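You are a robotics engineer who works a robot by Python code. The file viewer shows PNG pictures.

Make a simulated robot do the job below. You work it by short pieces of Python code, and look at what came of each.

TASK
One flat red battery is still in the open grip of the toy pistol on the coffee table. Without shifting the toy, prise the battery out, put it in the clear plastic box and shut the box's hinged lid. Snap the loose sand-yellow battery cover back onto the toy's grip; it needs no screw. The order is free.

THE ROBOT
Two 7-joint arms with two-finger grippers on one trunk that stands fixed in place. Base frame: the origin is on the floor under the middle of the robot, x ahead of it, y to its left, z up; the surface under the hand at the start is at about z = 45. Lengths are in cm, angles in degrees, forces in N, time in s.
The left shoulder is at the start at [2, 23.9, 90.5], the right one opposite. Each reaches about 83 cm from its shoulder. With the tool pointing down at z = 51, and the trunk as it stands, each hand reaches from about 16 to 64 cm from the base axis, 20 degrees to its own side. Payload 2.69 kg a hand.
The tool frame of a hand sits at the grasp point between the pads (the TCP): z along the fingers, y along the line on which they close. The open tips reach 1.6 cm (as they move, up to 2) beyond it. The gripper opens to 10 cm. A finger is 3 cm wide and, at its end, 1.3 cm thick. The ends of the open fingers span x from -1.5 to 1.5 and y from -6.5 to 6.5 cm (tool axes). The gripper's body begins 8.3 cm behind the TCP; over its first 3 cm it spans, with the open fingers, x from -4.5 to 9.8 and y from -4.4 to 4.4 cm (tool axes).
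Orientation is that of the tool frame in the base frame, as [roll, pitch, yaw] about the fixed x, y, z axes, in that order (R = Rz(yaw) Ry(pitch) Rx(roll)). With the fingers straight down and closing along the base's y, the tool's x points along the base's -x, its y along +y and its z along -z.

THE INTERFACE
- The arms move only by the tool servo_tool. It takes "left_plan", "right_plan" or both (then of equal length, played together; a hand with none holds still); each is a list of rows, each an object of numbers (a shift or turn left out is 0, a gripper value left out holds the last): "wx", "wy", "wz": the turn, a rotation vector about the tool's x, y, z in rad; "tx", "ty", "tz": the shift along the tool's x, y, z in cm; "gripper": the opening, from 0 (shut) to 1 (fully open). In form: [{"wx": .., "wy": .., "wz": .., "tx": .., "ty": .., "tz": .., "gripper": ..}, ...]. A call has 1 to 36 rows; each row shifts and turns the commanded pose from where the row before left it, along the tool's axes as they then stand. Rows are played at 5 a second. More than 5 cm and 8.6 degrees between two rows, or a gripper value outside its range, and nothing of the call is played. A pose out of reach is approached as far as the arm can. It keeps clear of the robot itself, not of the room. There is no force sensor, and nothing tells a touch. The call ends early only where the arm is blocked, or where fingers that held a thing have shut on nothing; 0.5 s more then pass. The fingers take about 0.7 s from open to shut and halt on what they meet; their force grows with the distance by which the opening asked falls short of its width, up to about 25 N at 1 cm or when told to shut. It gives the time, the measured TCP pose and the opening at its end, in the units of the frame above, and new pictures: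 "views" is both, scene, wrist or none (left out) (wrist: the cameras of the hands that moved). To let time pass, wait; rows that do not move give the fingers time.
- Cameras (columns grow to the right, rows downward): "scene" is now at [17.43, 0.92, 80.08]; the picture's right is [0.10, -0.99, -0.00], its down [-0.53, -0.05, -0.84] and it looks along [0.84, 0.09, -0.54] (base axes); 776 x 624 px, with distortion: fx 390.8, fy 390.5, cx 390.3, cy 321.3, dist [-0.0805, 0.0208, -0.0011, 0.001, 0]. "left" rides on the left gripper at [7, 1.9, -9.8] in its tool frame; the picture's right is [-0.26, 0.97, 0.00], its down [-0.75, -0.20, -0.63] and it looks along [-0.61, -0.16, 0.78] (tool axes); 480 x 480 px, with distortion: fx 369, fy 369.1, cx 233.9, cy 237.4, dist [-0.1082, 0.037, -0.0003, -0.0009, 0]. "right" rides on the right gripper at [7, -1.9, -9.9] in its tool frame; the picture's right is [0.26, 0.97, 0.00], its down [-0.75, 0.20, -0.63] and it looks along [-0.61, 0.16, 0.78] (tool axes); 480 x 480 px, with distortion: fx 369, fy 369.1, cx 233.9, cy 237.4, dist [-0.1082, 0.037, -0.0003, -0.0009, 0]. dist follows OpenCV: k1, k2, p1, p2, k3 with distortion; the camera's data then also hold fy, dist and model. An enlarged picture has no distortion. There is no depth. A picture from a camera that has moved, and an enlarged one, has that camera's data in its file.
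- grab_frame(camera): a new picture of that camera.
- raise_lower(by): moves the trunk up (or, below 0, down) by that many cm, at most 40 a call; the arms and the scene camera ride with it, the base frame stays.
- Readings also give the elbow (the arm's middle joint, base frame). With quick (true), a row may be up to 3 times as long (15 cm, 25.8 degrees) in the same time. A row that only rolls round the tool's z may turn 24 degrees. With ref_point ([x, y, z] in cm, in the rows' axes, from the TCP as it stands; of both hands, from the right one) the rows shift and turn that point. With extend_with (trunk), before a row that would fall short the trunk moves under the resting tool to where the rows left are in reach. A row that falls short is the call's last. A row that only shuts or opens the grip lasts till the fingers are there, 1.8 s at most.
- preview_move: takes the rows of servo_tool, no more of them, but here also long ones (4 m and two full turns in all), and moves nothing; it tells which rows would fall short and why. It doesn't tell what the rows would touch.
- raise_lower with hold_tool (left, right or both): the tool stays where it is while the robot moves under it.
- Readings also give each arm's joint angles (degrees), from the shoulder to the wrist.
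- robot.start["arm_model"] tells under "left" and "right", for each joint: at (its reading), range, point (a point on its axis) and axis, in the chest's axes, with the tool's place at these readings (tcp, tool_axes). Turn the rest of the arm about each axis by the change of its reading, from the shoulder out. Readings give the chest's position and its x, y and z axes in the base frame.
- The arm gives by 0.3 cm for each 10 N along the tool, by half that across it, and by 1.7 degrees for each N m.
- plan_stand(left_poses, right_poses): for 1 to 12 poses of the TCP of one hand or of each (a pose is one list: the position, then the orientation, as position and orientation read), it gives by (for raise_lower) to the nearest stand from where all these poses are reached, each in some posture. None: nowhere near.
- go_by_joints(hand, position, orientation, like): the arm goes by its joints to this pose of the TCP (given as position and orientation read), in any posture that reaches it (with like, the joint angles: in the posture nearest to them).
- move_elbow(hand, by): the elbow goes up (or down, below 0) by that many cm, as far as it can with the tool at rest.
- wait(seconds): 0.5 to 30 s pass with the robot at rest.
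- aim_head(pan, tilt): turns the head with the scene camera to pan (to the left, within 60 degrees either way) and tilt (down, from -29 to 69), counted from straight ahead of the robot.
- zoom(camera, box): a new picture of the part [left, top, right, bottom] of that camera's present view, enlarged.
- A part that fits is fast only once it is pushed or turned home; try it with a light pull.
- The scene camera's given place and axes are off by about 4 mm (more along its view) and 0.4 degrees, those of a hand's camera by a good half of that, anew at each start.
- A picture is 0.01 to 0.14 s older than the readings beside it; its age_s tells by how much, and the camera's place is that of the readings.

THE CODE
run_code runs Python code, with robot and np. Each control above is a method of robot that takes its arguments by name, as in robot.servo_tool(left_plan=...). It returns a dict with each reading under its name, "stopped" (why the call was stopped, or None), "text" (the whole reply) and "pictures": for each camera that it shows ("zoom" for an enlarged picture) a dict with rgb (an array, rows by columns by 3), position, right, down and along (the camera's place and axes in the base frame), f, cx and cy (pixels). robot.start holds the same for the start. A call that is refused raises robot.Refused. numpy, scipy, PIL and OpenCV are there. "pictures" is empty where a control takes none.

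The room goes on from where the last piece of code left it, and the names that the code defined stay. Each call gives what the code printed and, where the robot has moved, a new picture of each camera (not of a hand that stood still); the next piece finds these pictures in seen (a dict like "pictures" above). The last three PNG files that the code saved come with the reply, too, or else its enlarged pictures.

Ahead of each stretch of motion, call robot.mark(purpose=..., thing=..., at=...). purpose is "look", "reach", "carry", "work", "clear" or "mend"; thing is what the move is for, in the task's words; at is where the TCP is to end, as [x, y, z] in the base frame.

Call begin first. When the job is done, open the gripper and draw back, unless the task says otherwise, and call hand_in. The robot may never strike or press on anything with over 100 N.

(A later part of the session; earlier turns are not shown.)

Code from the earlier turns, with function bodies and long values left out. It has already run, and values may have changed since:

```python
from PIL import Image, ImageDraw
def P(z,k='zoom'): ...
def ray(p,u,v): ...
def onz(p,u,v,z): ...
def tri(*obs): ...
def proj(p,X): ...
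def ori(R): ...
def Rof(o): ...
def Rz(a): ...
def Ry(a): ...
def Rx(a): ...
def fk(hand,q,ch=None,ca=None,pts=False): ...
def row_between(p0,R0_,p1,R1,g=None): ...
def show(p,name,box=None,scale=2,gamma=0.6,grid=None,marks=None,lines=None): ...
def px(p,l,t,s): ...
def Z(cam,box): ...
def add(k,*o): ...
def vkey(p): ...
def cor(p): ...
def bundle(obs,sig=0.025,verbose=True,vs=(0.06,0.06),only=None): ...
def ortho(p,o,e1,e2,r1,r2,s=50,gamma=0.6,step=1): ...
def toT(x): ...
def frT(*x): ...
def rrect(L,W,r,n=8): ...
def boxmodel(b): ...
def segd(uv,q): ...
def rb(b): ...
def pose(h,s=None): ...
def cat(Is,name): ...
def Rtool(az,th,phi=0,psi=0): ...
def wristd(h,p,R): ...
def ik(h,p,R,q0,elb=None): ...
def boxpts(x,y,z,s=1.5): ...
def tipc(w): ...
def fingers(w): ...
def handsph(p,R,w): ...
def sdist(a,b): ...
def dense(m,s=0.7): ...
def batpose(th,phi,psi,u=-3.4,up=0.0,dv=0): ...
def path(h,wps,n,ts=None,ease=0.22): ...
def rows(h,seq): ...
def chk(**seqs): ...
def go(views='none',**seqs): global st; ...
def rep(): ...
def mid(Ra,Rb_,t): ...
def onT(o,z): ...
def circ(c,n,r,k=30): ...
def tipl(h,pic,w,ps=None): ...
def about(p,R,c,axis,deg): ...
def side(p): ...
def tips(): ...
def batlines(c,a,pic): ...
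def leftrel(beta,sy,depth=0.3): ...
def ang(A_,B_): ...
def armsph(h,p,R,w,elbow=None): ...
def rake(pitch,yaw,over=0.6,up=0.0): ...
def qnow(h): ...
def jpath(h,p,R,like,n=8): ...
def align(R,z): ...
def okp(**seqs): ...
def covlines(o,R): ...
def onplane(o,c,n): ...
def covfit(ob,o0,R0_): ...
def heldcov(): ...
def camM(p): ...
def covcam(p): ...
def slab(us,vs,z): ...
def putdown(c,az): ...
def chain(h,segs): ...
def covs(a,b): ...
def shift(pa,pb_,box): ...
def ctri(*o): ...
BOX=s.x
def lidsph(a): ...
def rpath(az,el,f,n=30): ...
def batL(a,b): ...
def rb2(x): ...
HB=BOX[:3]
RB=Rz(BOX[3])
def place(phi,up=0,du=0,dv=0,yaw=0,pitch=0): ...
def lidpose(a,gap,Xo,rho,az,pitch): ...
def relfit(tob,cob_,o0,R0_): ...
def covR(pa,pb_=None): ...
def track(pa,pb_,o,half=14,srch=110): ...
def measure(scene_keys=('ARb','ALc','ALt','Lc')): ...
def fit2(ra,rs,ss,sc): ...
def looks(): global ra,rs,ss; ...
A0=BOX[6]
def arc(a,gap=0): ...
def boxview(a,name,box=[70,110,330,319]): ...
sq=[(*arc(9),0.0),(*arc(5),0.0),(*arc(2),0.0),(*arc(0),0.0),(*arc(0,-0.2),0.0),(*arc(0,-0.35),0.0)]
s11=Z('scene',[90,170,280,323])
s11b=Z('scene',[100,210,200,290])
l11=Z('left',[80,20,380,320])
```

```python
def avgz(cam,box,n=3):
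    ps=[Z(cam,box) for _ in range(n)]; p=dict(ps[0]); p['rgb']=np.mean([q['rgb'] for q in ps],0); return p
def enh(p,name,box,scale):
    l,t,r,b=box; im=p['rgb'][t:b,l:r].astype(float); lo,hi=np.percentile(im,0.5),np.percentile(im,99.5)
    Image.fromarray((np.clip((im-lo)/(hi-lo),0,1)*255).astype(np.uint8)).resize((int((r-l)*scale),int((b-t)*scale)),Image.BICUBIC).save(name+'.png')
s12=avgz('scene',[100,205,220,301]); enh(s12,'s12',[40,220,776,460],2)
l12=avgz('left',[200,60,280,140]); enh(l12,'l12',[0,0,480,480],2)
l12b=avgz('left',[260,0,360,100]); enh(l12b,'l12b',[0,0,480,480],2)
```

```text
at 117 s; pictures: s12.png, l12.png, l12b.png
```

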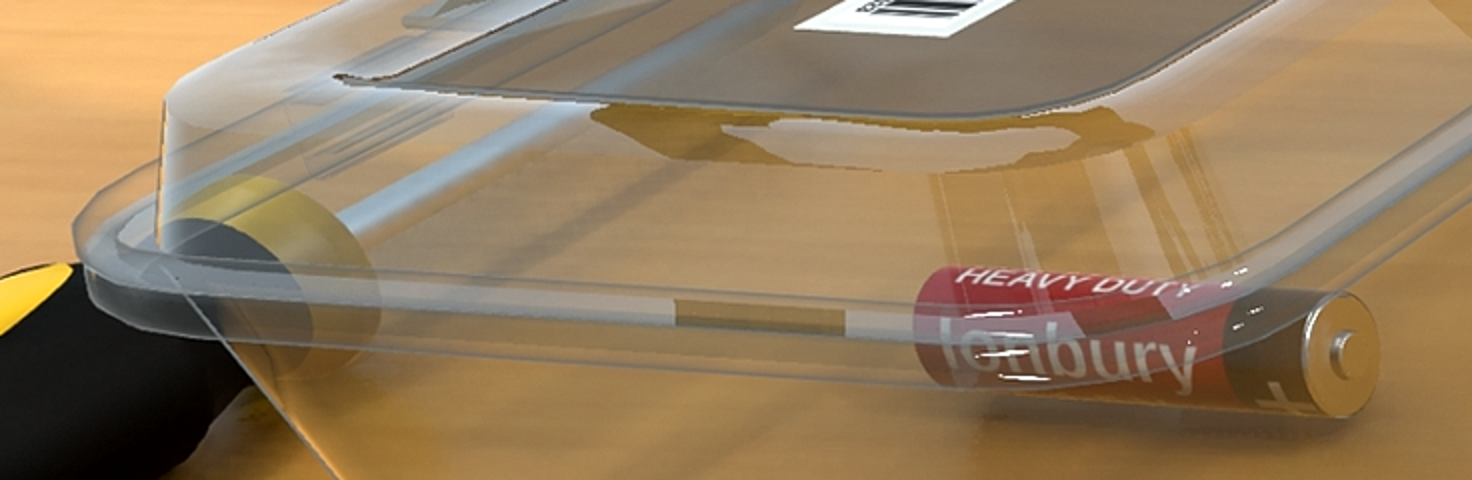

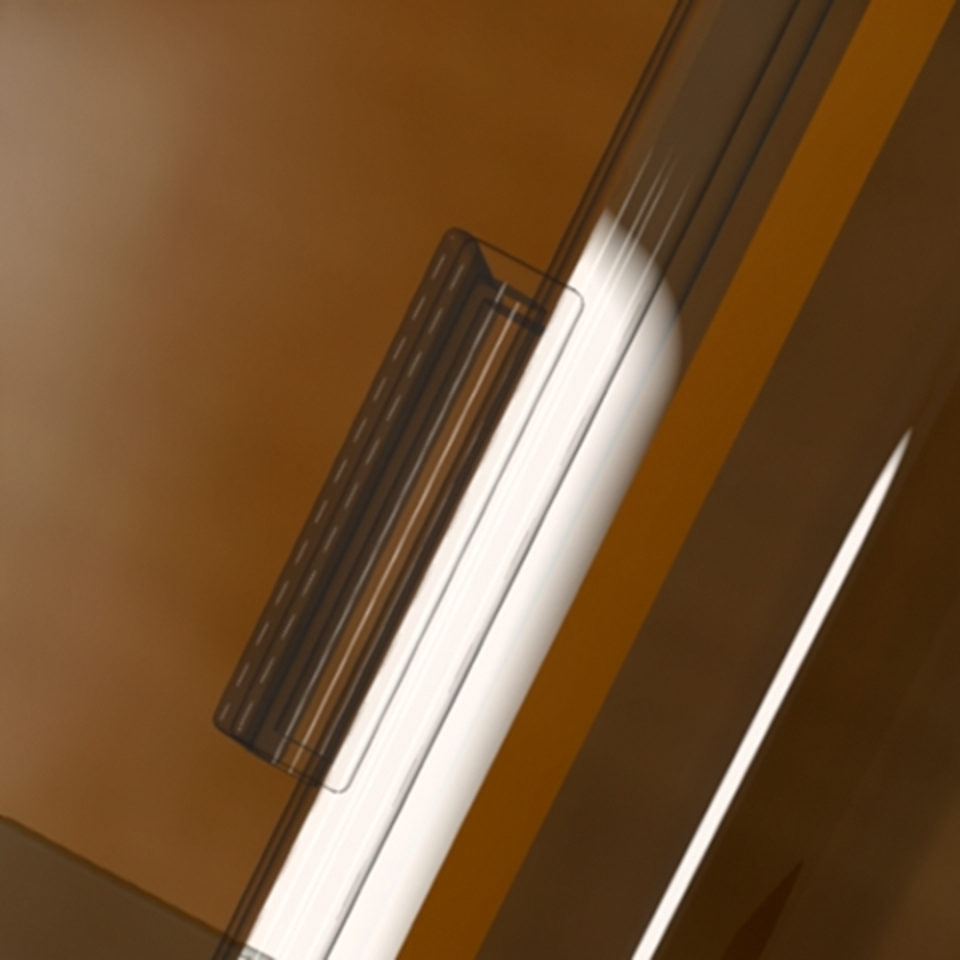

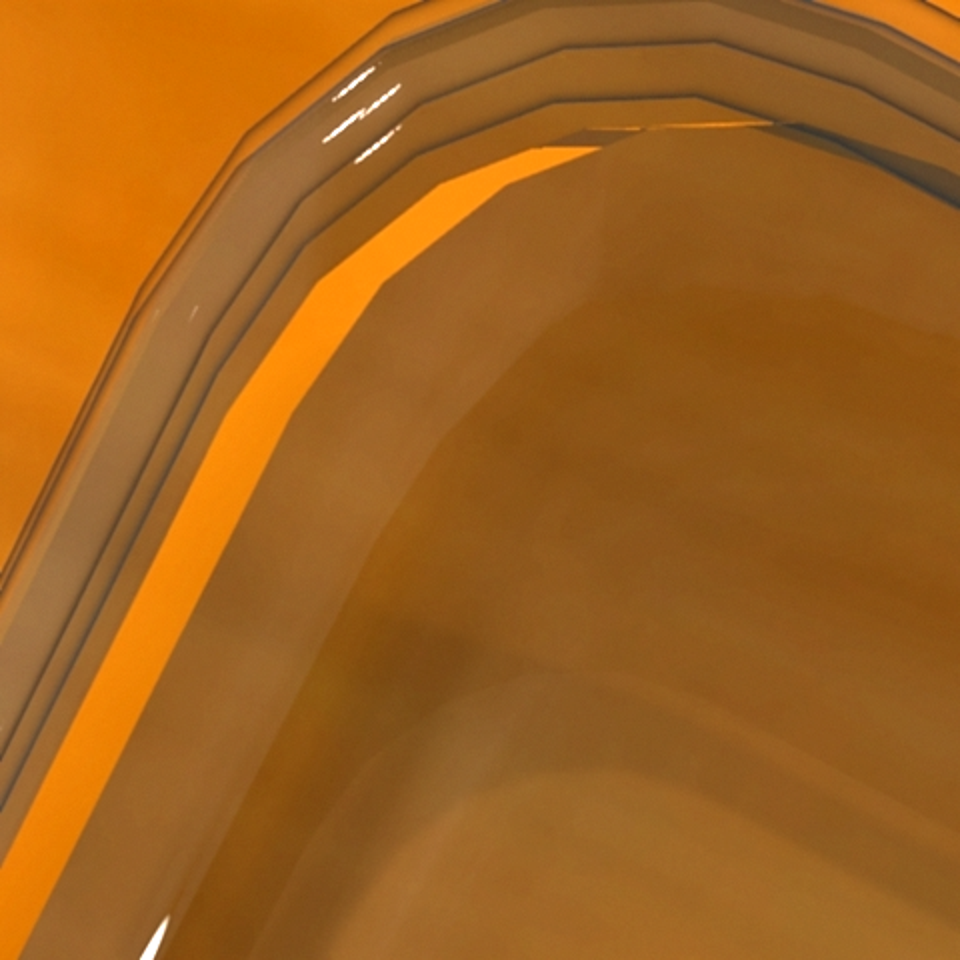

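```python
from scipy.ndimage import gaussian_filter1d, map_coordinates
s13=avgz('scene',[100,205,220,301],6); g=s13['rgb'].astype(float)
c13=cor(s13)
# straighten along approx slope
xs=np.arange(180,495); sl=39/600.
def strip(ch):
    return np.array([map_coordinates(ch,[340+dy+sl*(xs-190),xs],order=1) for dy in np.arange(0,62,0.25)])
S=np.stack([strip(g[...,k]) for k in range(3)],-1)
im=(np.clip((S-S.min())/(S.max()-S.min()),0,1)*255).astype(np.uint8)
Image.fromarray(im).resize((1260,744)).save('st.png')
Sr=S[...,0]
def track(y0,y1,f):
    pts=[]
    for i in range(0,len(xs)-15,15):
        pr=gaussian_filter1d(f[:,i:i+15].mean(1),2)
        k=int(y0*4)+np.argmax(pr[int(y0*4):int(y1*4)]); x=xs[i]+7; pts.append((x,340+k/4+sl*(x-190)))
    return np.array(pts)
d2=gaussian_filter1d(Sr,4,axis=0,order=2)
for nm,(a,b) in {'top':(7,16),'bottom':(47,56)}.items():
    pts=track(a,b,d2); print(nm,(pts[:,1]-sl*(pts[:,0]-190)).round(1))
    co=np.polyfit(pts[:,0],pts[:,1],1)
    P3=[]
    for x in (190,490):
        u,v=x,np.polyval(co,x); d=np.array(c13['along'])+(u-c13['cx'])/c13['f']*np.array(c13['right'])+(v-c13['cy'])/c13['f']*np.array(c13['down'])
        db=RB.T@d; ob_=RB.T@(c13['position']-HB); t=((-8.0 if nm=='top' else -8.6)-ob_[0])/db[0]; P3.append(ob_+t*db)
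    print(P3,np.degrees(np.arctan2(P3[0][2]-P3[1][2],P3[0][1]-P3[1][1])))
```

```text
top [355.8 355.8 353.  352.5 352.5 352.2 352.5 352.5 352.2 352.2 352.2 352.2
 352.2 352.  352.  352.  352.  352.  352.  352. ]
[array([-8.  ,  9.38,  0.25]), array([-8.  ,  2.8 ,  0.42])] -1.4348528482977447
bottom [394.  389.5 389.8 390.2 390.8 391.  391.2 391.2 391.5 391.5 391.5 391.5
 391.5 391.8 391.8 391.8 391.8 391.8 391.8 391.8]
[array([-8.6 ,  9.06, -0.24]), array([-8.6 ,  2.54, -0.13])] -0.9703345742667933
at 117 s; pictures: st.png
```

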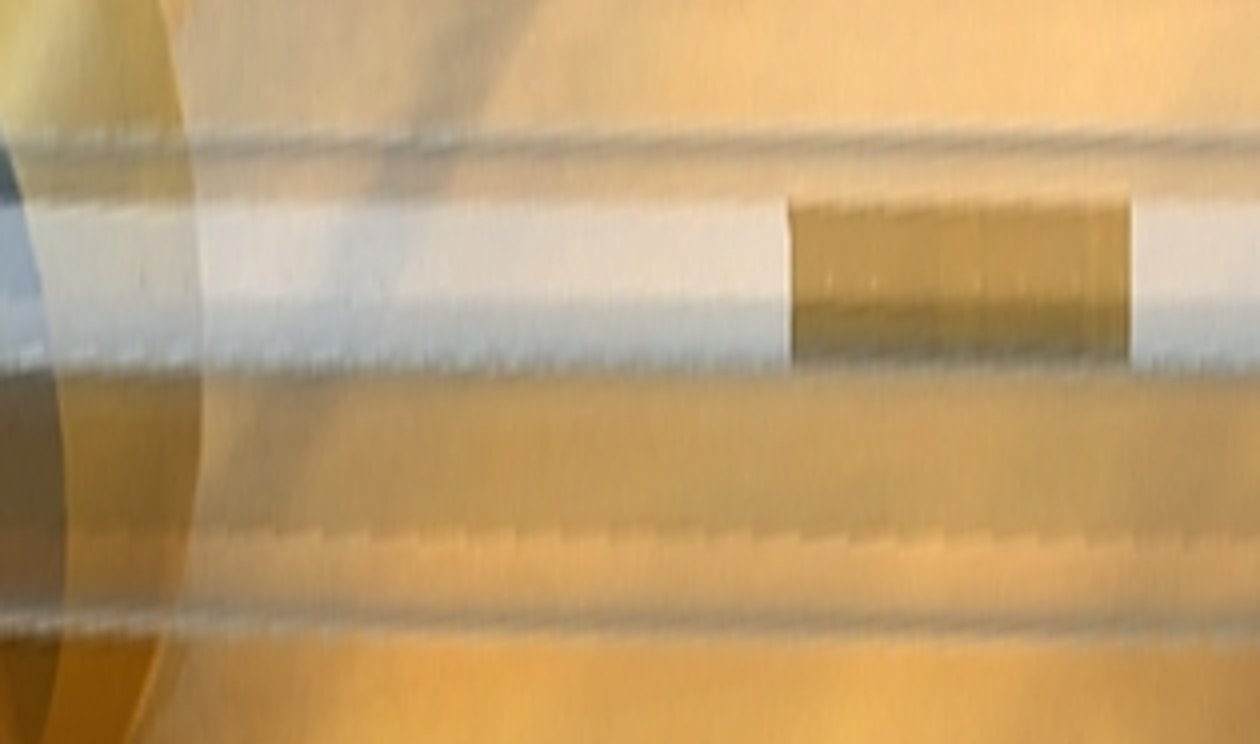

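```python
pE,RE=arc(0,2.5)
sq=path('left',[(pE+[-0.2,-0.1,0],RE,0.0)],3)
robot.mark(purpose='clear',thing="the box's shut lid",at=list(sq[-1][0]))
go(left=sq)
s14=avgz('scene',[100,205,220,301],6); enh(s14,'s14',[40,100,776,560],1.8)
g=s14['rgb'].astype(float)
def strip(ch):
    return np.array([map_coordinates(ch,[330+dy+sl*(xs-190),xs],order=1) for dy in np.arange(0,72,0.25)])
S=np.stack([strip(g[...,k]) for k in range(3)],-1)
im=(np.clip((S-S.min())/(S.max()-S.min()),0,1)*255).astype(np.uint8)
Image.fromarray(im).resize((1260,864)).save('st.png')
```

```text
left t 117.9 [63.17 36.71 54.87] err [-0.13  0.2  -0.16] [ 0.06 -0.08  0.03] w 0.01 q [107.3, 37.8, 52.4, 74.9, -99.1, -59.5, -100.4] elb [28.21, 41.76, 83.56]
right t 117.9 [ 55.73 -18.85  59.94] err [-0.27  0.15 -0.06] [-0.11 -0.05 -0.27] w 9.81 q [139.4, -11.2, 11.9, 105.6, -90.2, -28.8, -51.5] elb [24.74, -17.07, 99.55]
at 118 s; pictures: scene, left, s14.png, st.png
```

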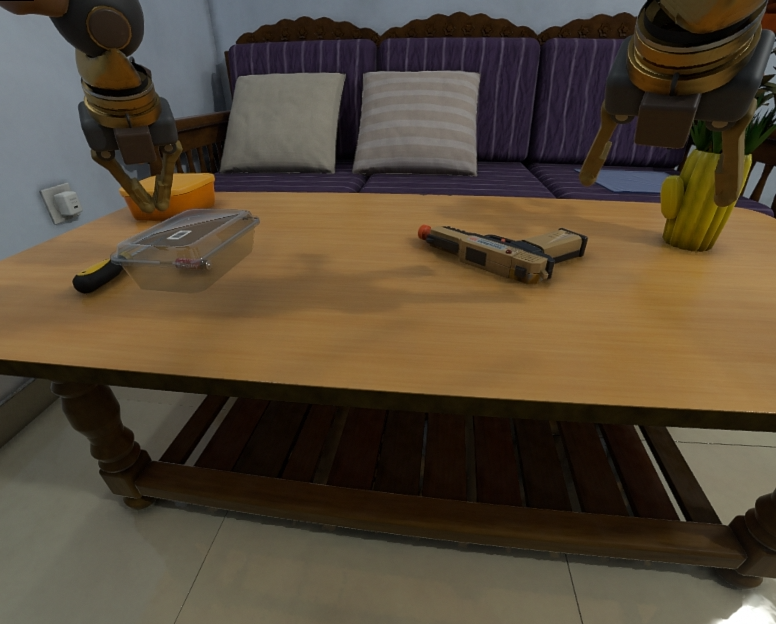

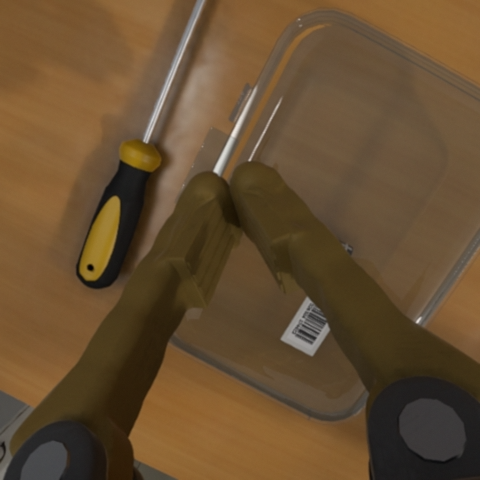

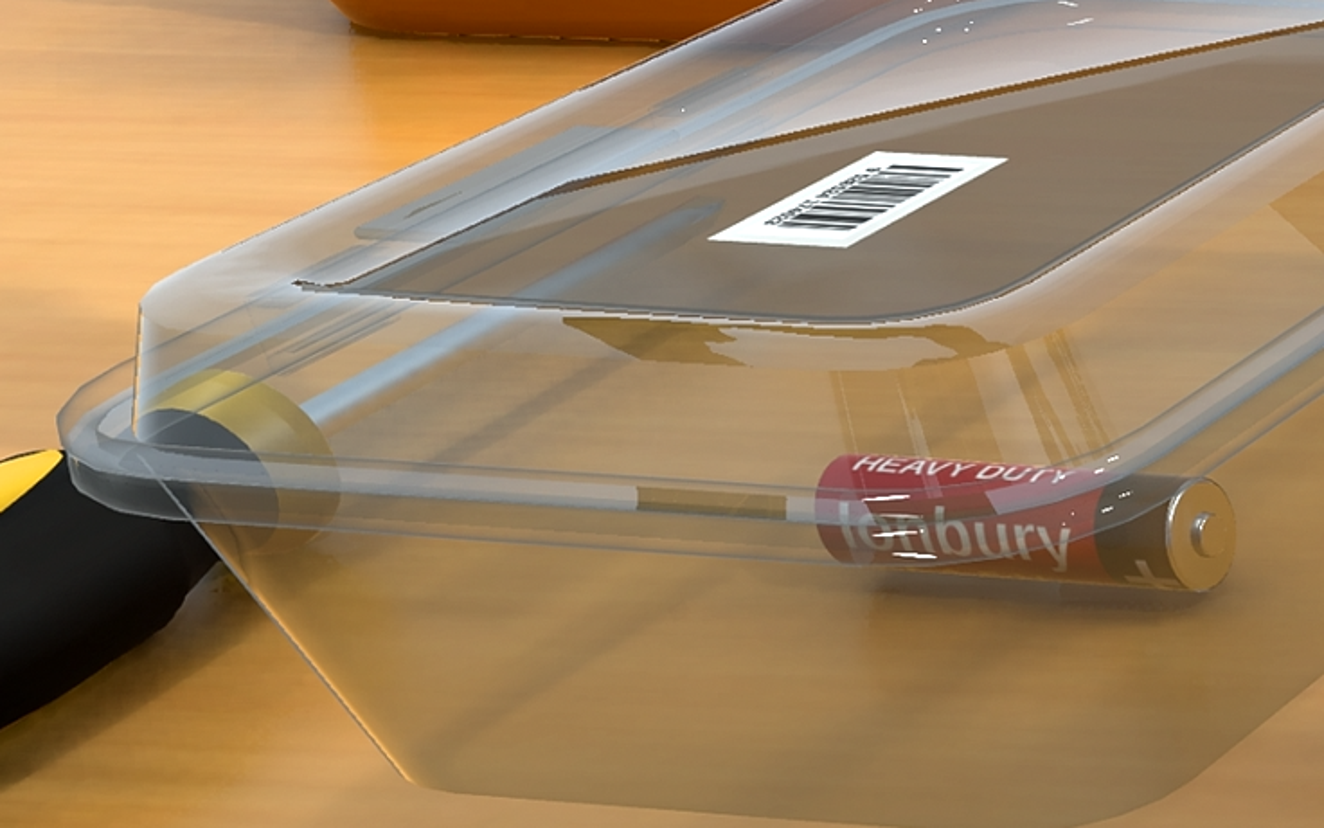

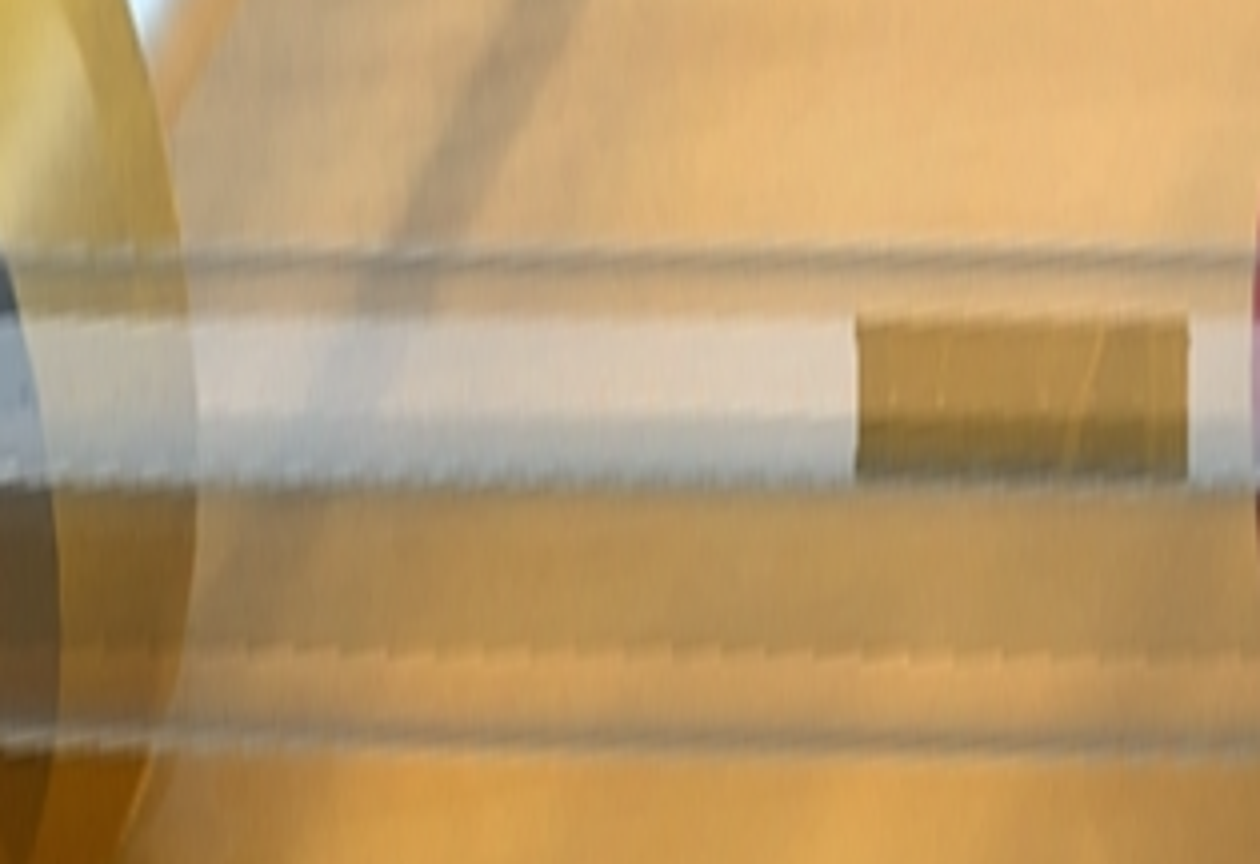

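```python
pL=np.array([52,32,61.]); RL=Rtool(25,38)
sq=path('left',[(pL,RL,1.0)],6)
chk(left=sq); okp(left=sq)
robot.mark(purpose='clear',thing='the shut plastic box',at=list(pL))
go(left=sq)
f1=Z('scene',[60,160,280,337]); show(f1,'f1',scale=1.4,gamma=0.8)
f2=Z('scene',[405,180,605,341]); show(f2,'f2',scale=1.4,gamma=0.8)
Image.fromarray(robot.start['pictures']['scene']['rgb']).save('f0.png')
```

```text
left 6 max step 2.85 3.31 wrist 53.19
every row is in reach
arm-arm [34.5 33.  31.7 30.7 30.  29.8]
left box [4.4 5.5 6.5 7.8 8.  8. ] low 53.42
left t 119.7 [52.05 32.   61.06] err [0.05 0.   0.06] [ 0.07  0.03 -0.14] w 9.94 q [125.5, 51.8, 46.5, 117.5, -119.1, -66.8, -83.2] elb [20.68, 47.72, 88.11]
right t 119.7 [ 55.73 -18.85  59.93] err [-0.27  0.15 -0.07] [-0.11 -0.05 -0.27] w 9.81 q [139.5, -11.2, 11.9, 105.6, -90.1, -28.9, -51.7] elb [24.74, -17.07, 99.55]
at 120 s; pictures: scene, left, f1.png, f2.png, f0.png
```

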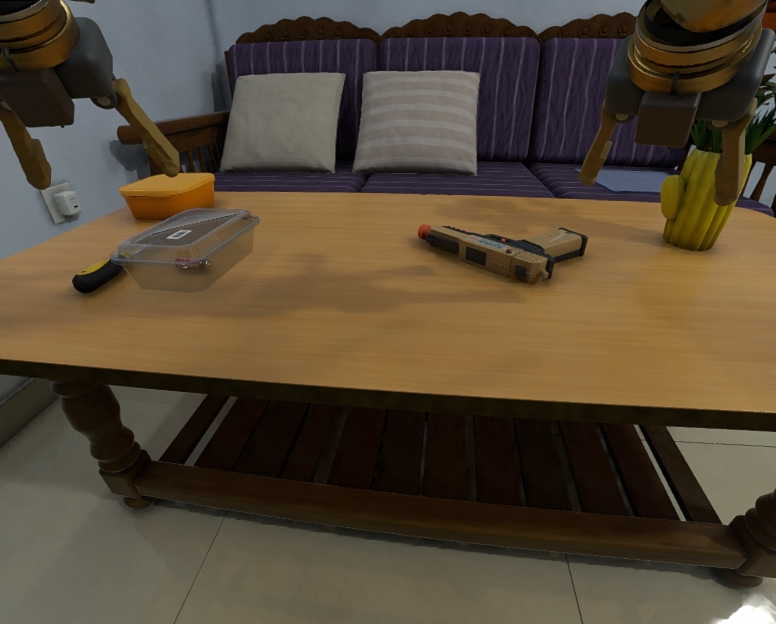

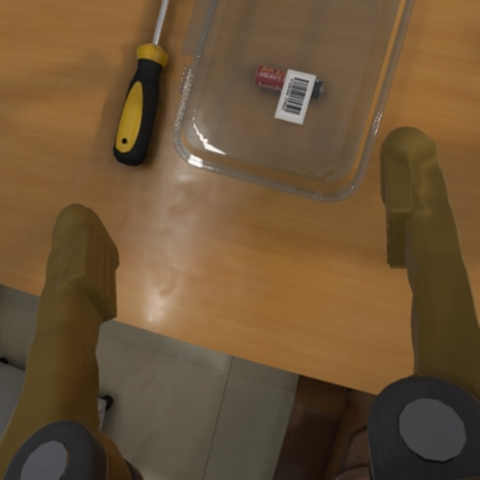

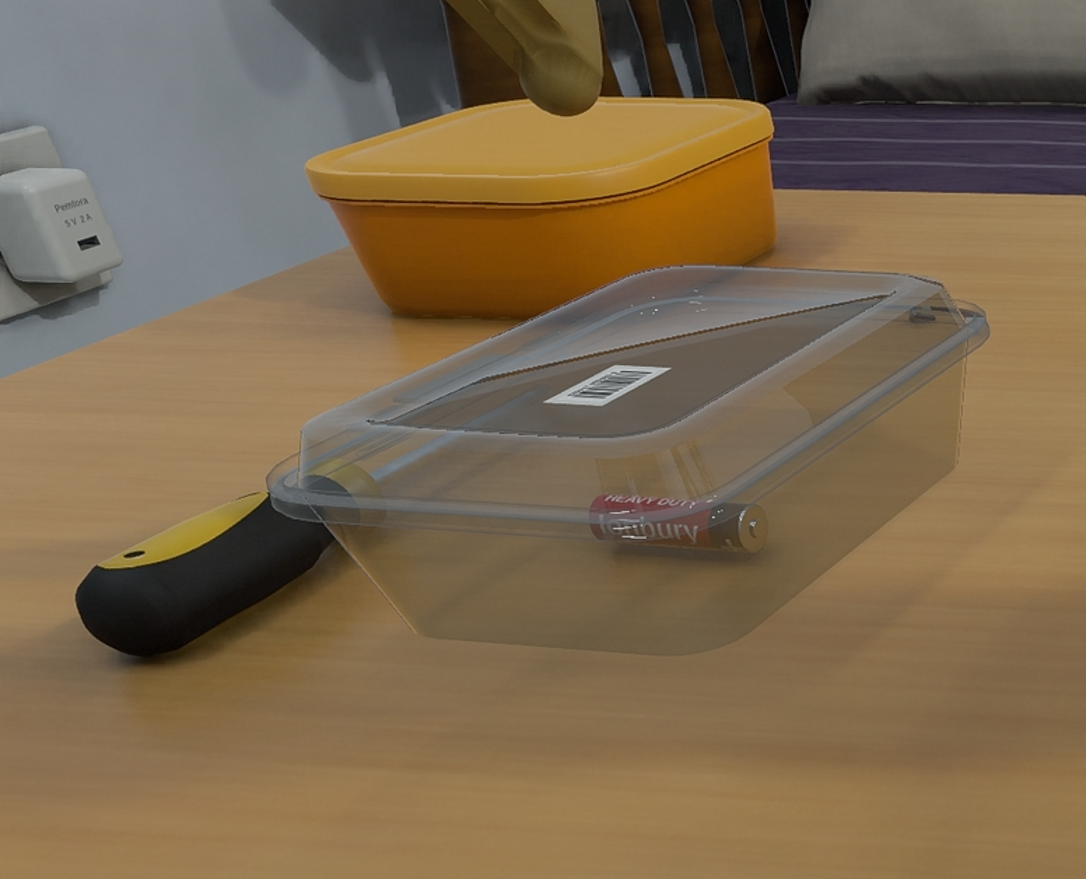

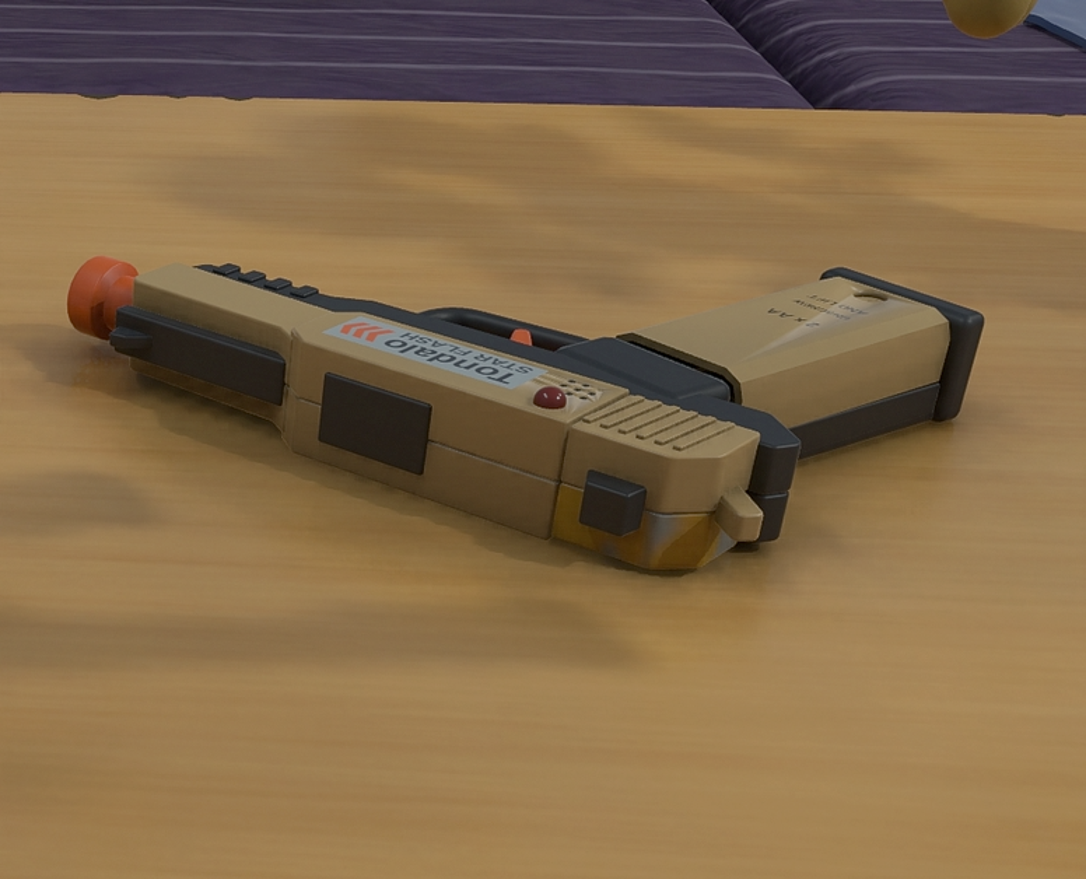

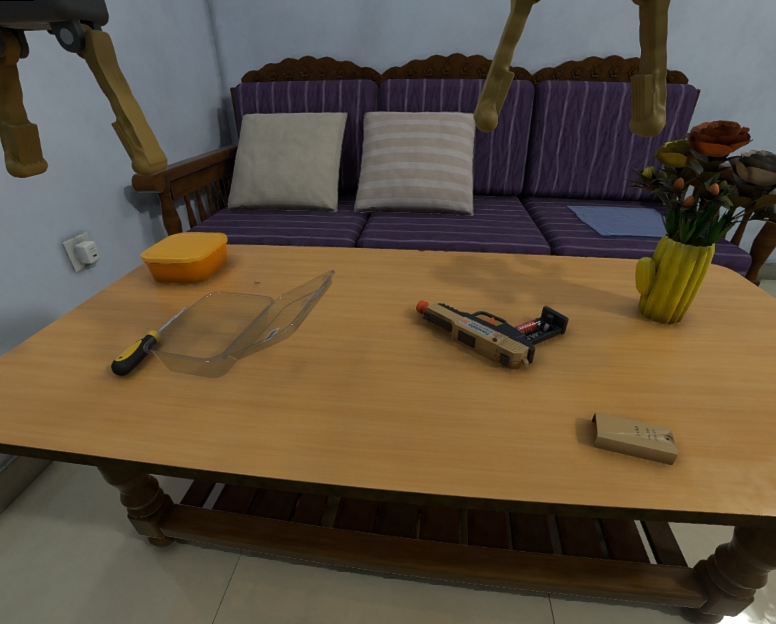

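Request:
hand_in()

```text
Handed in.
```

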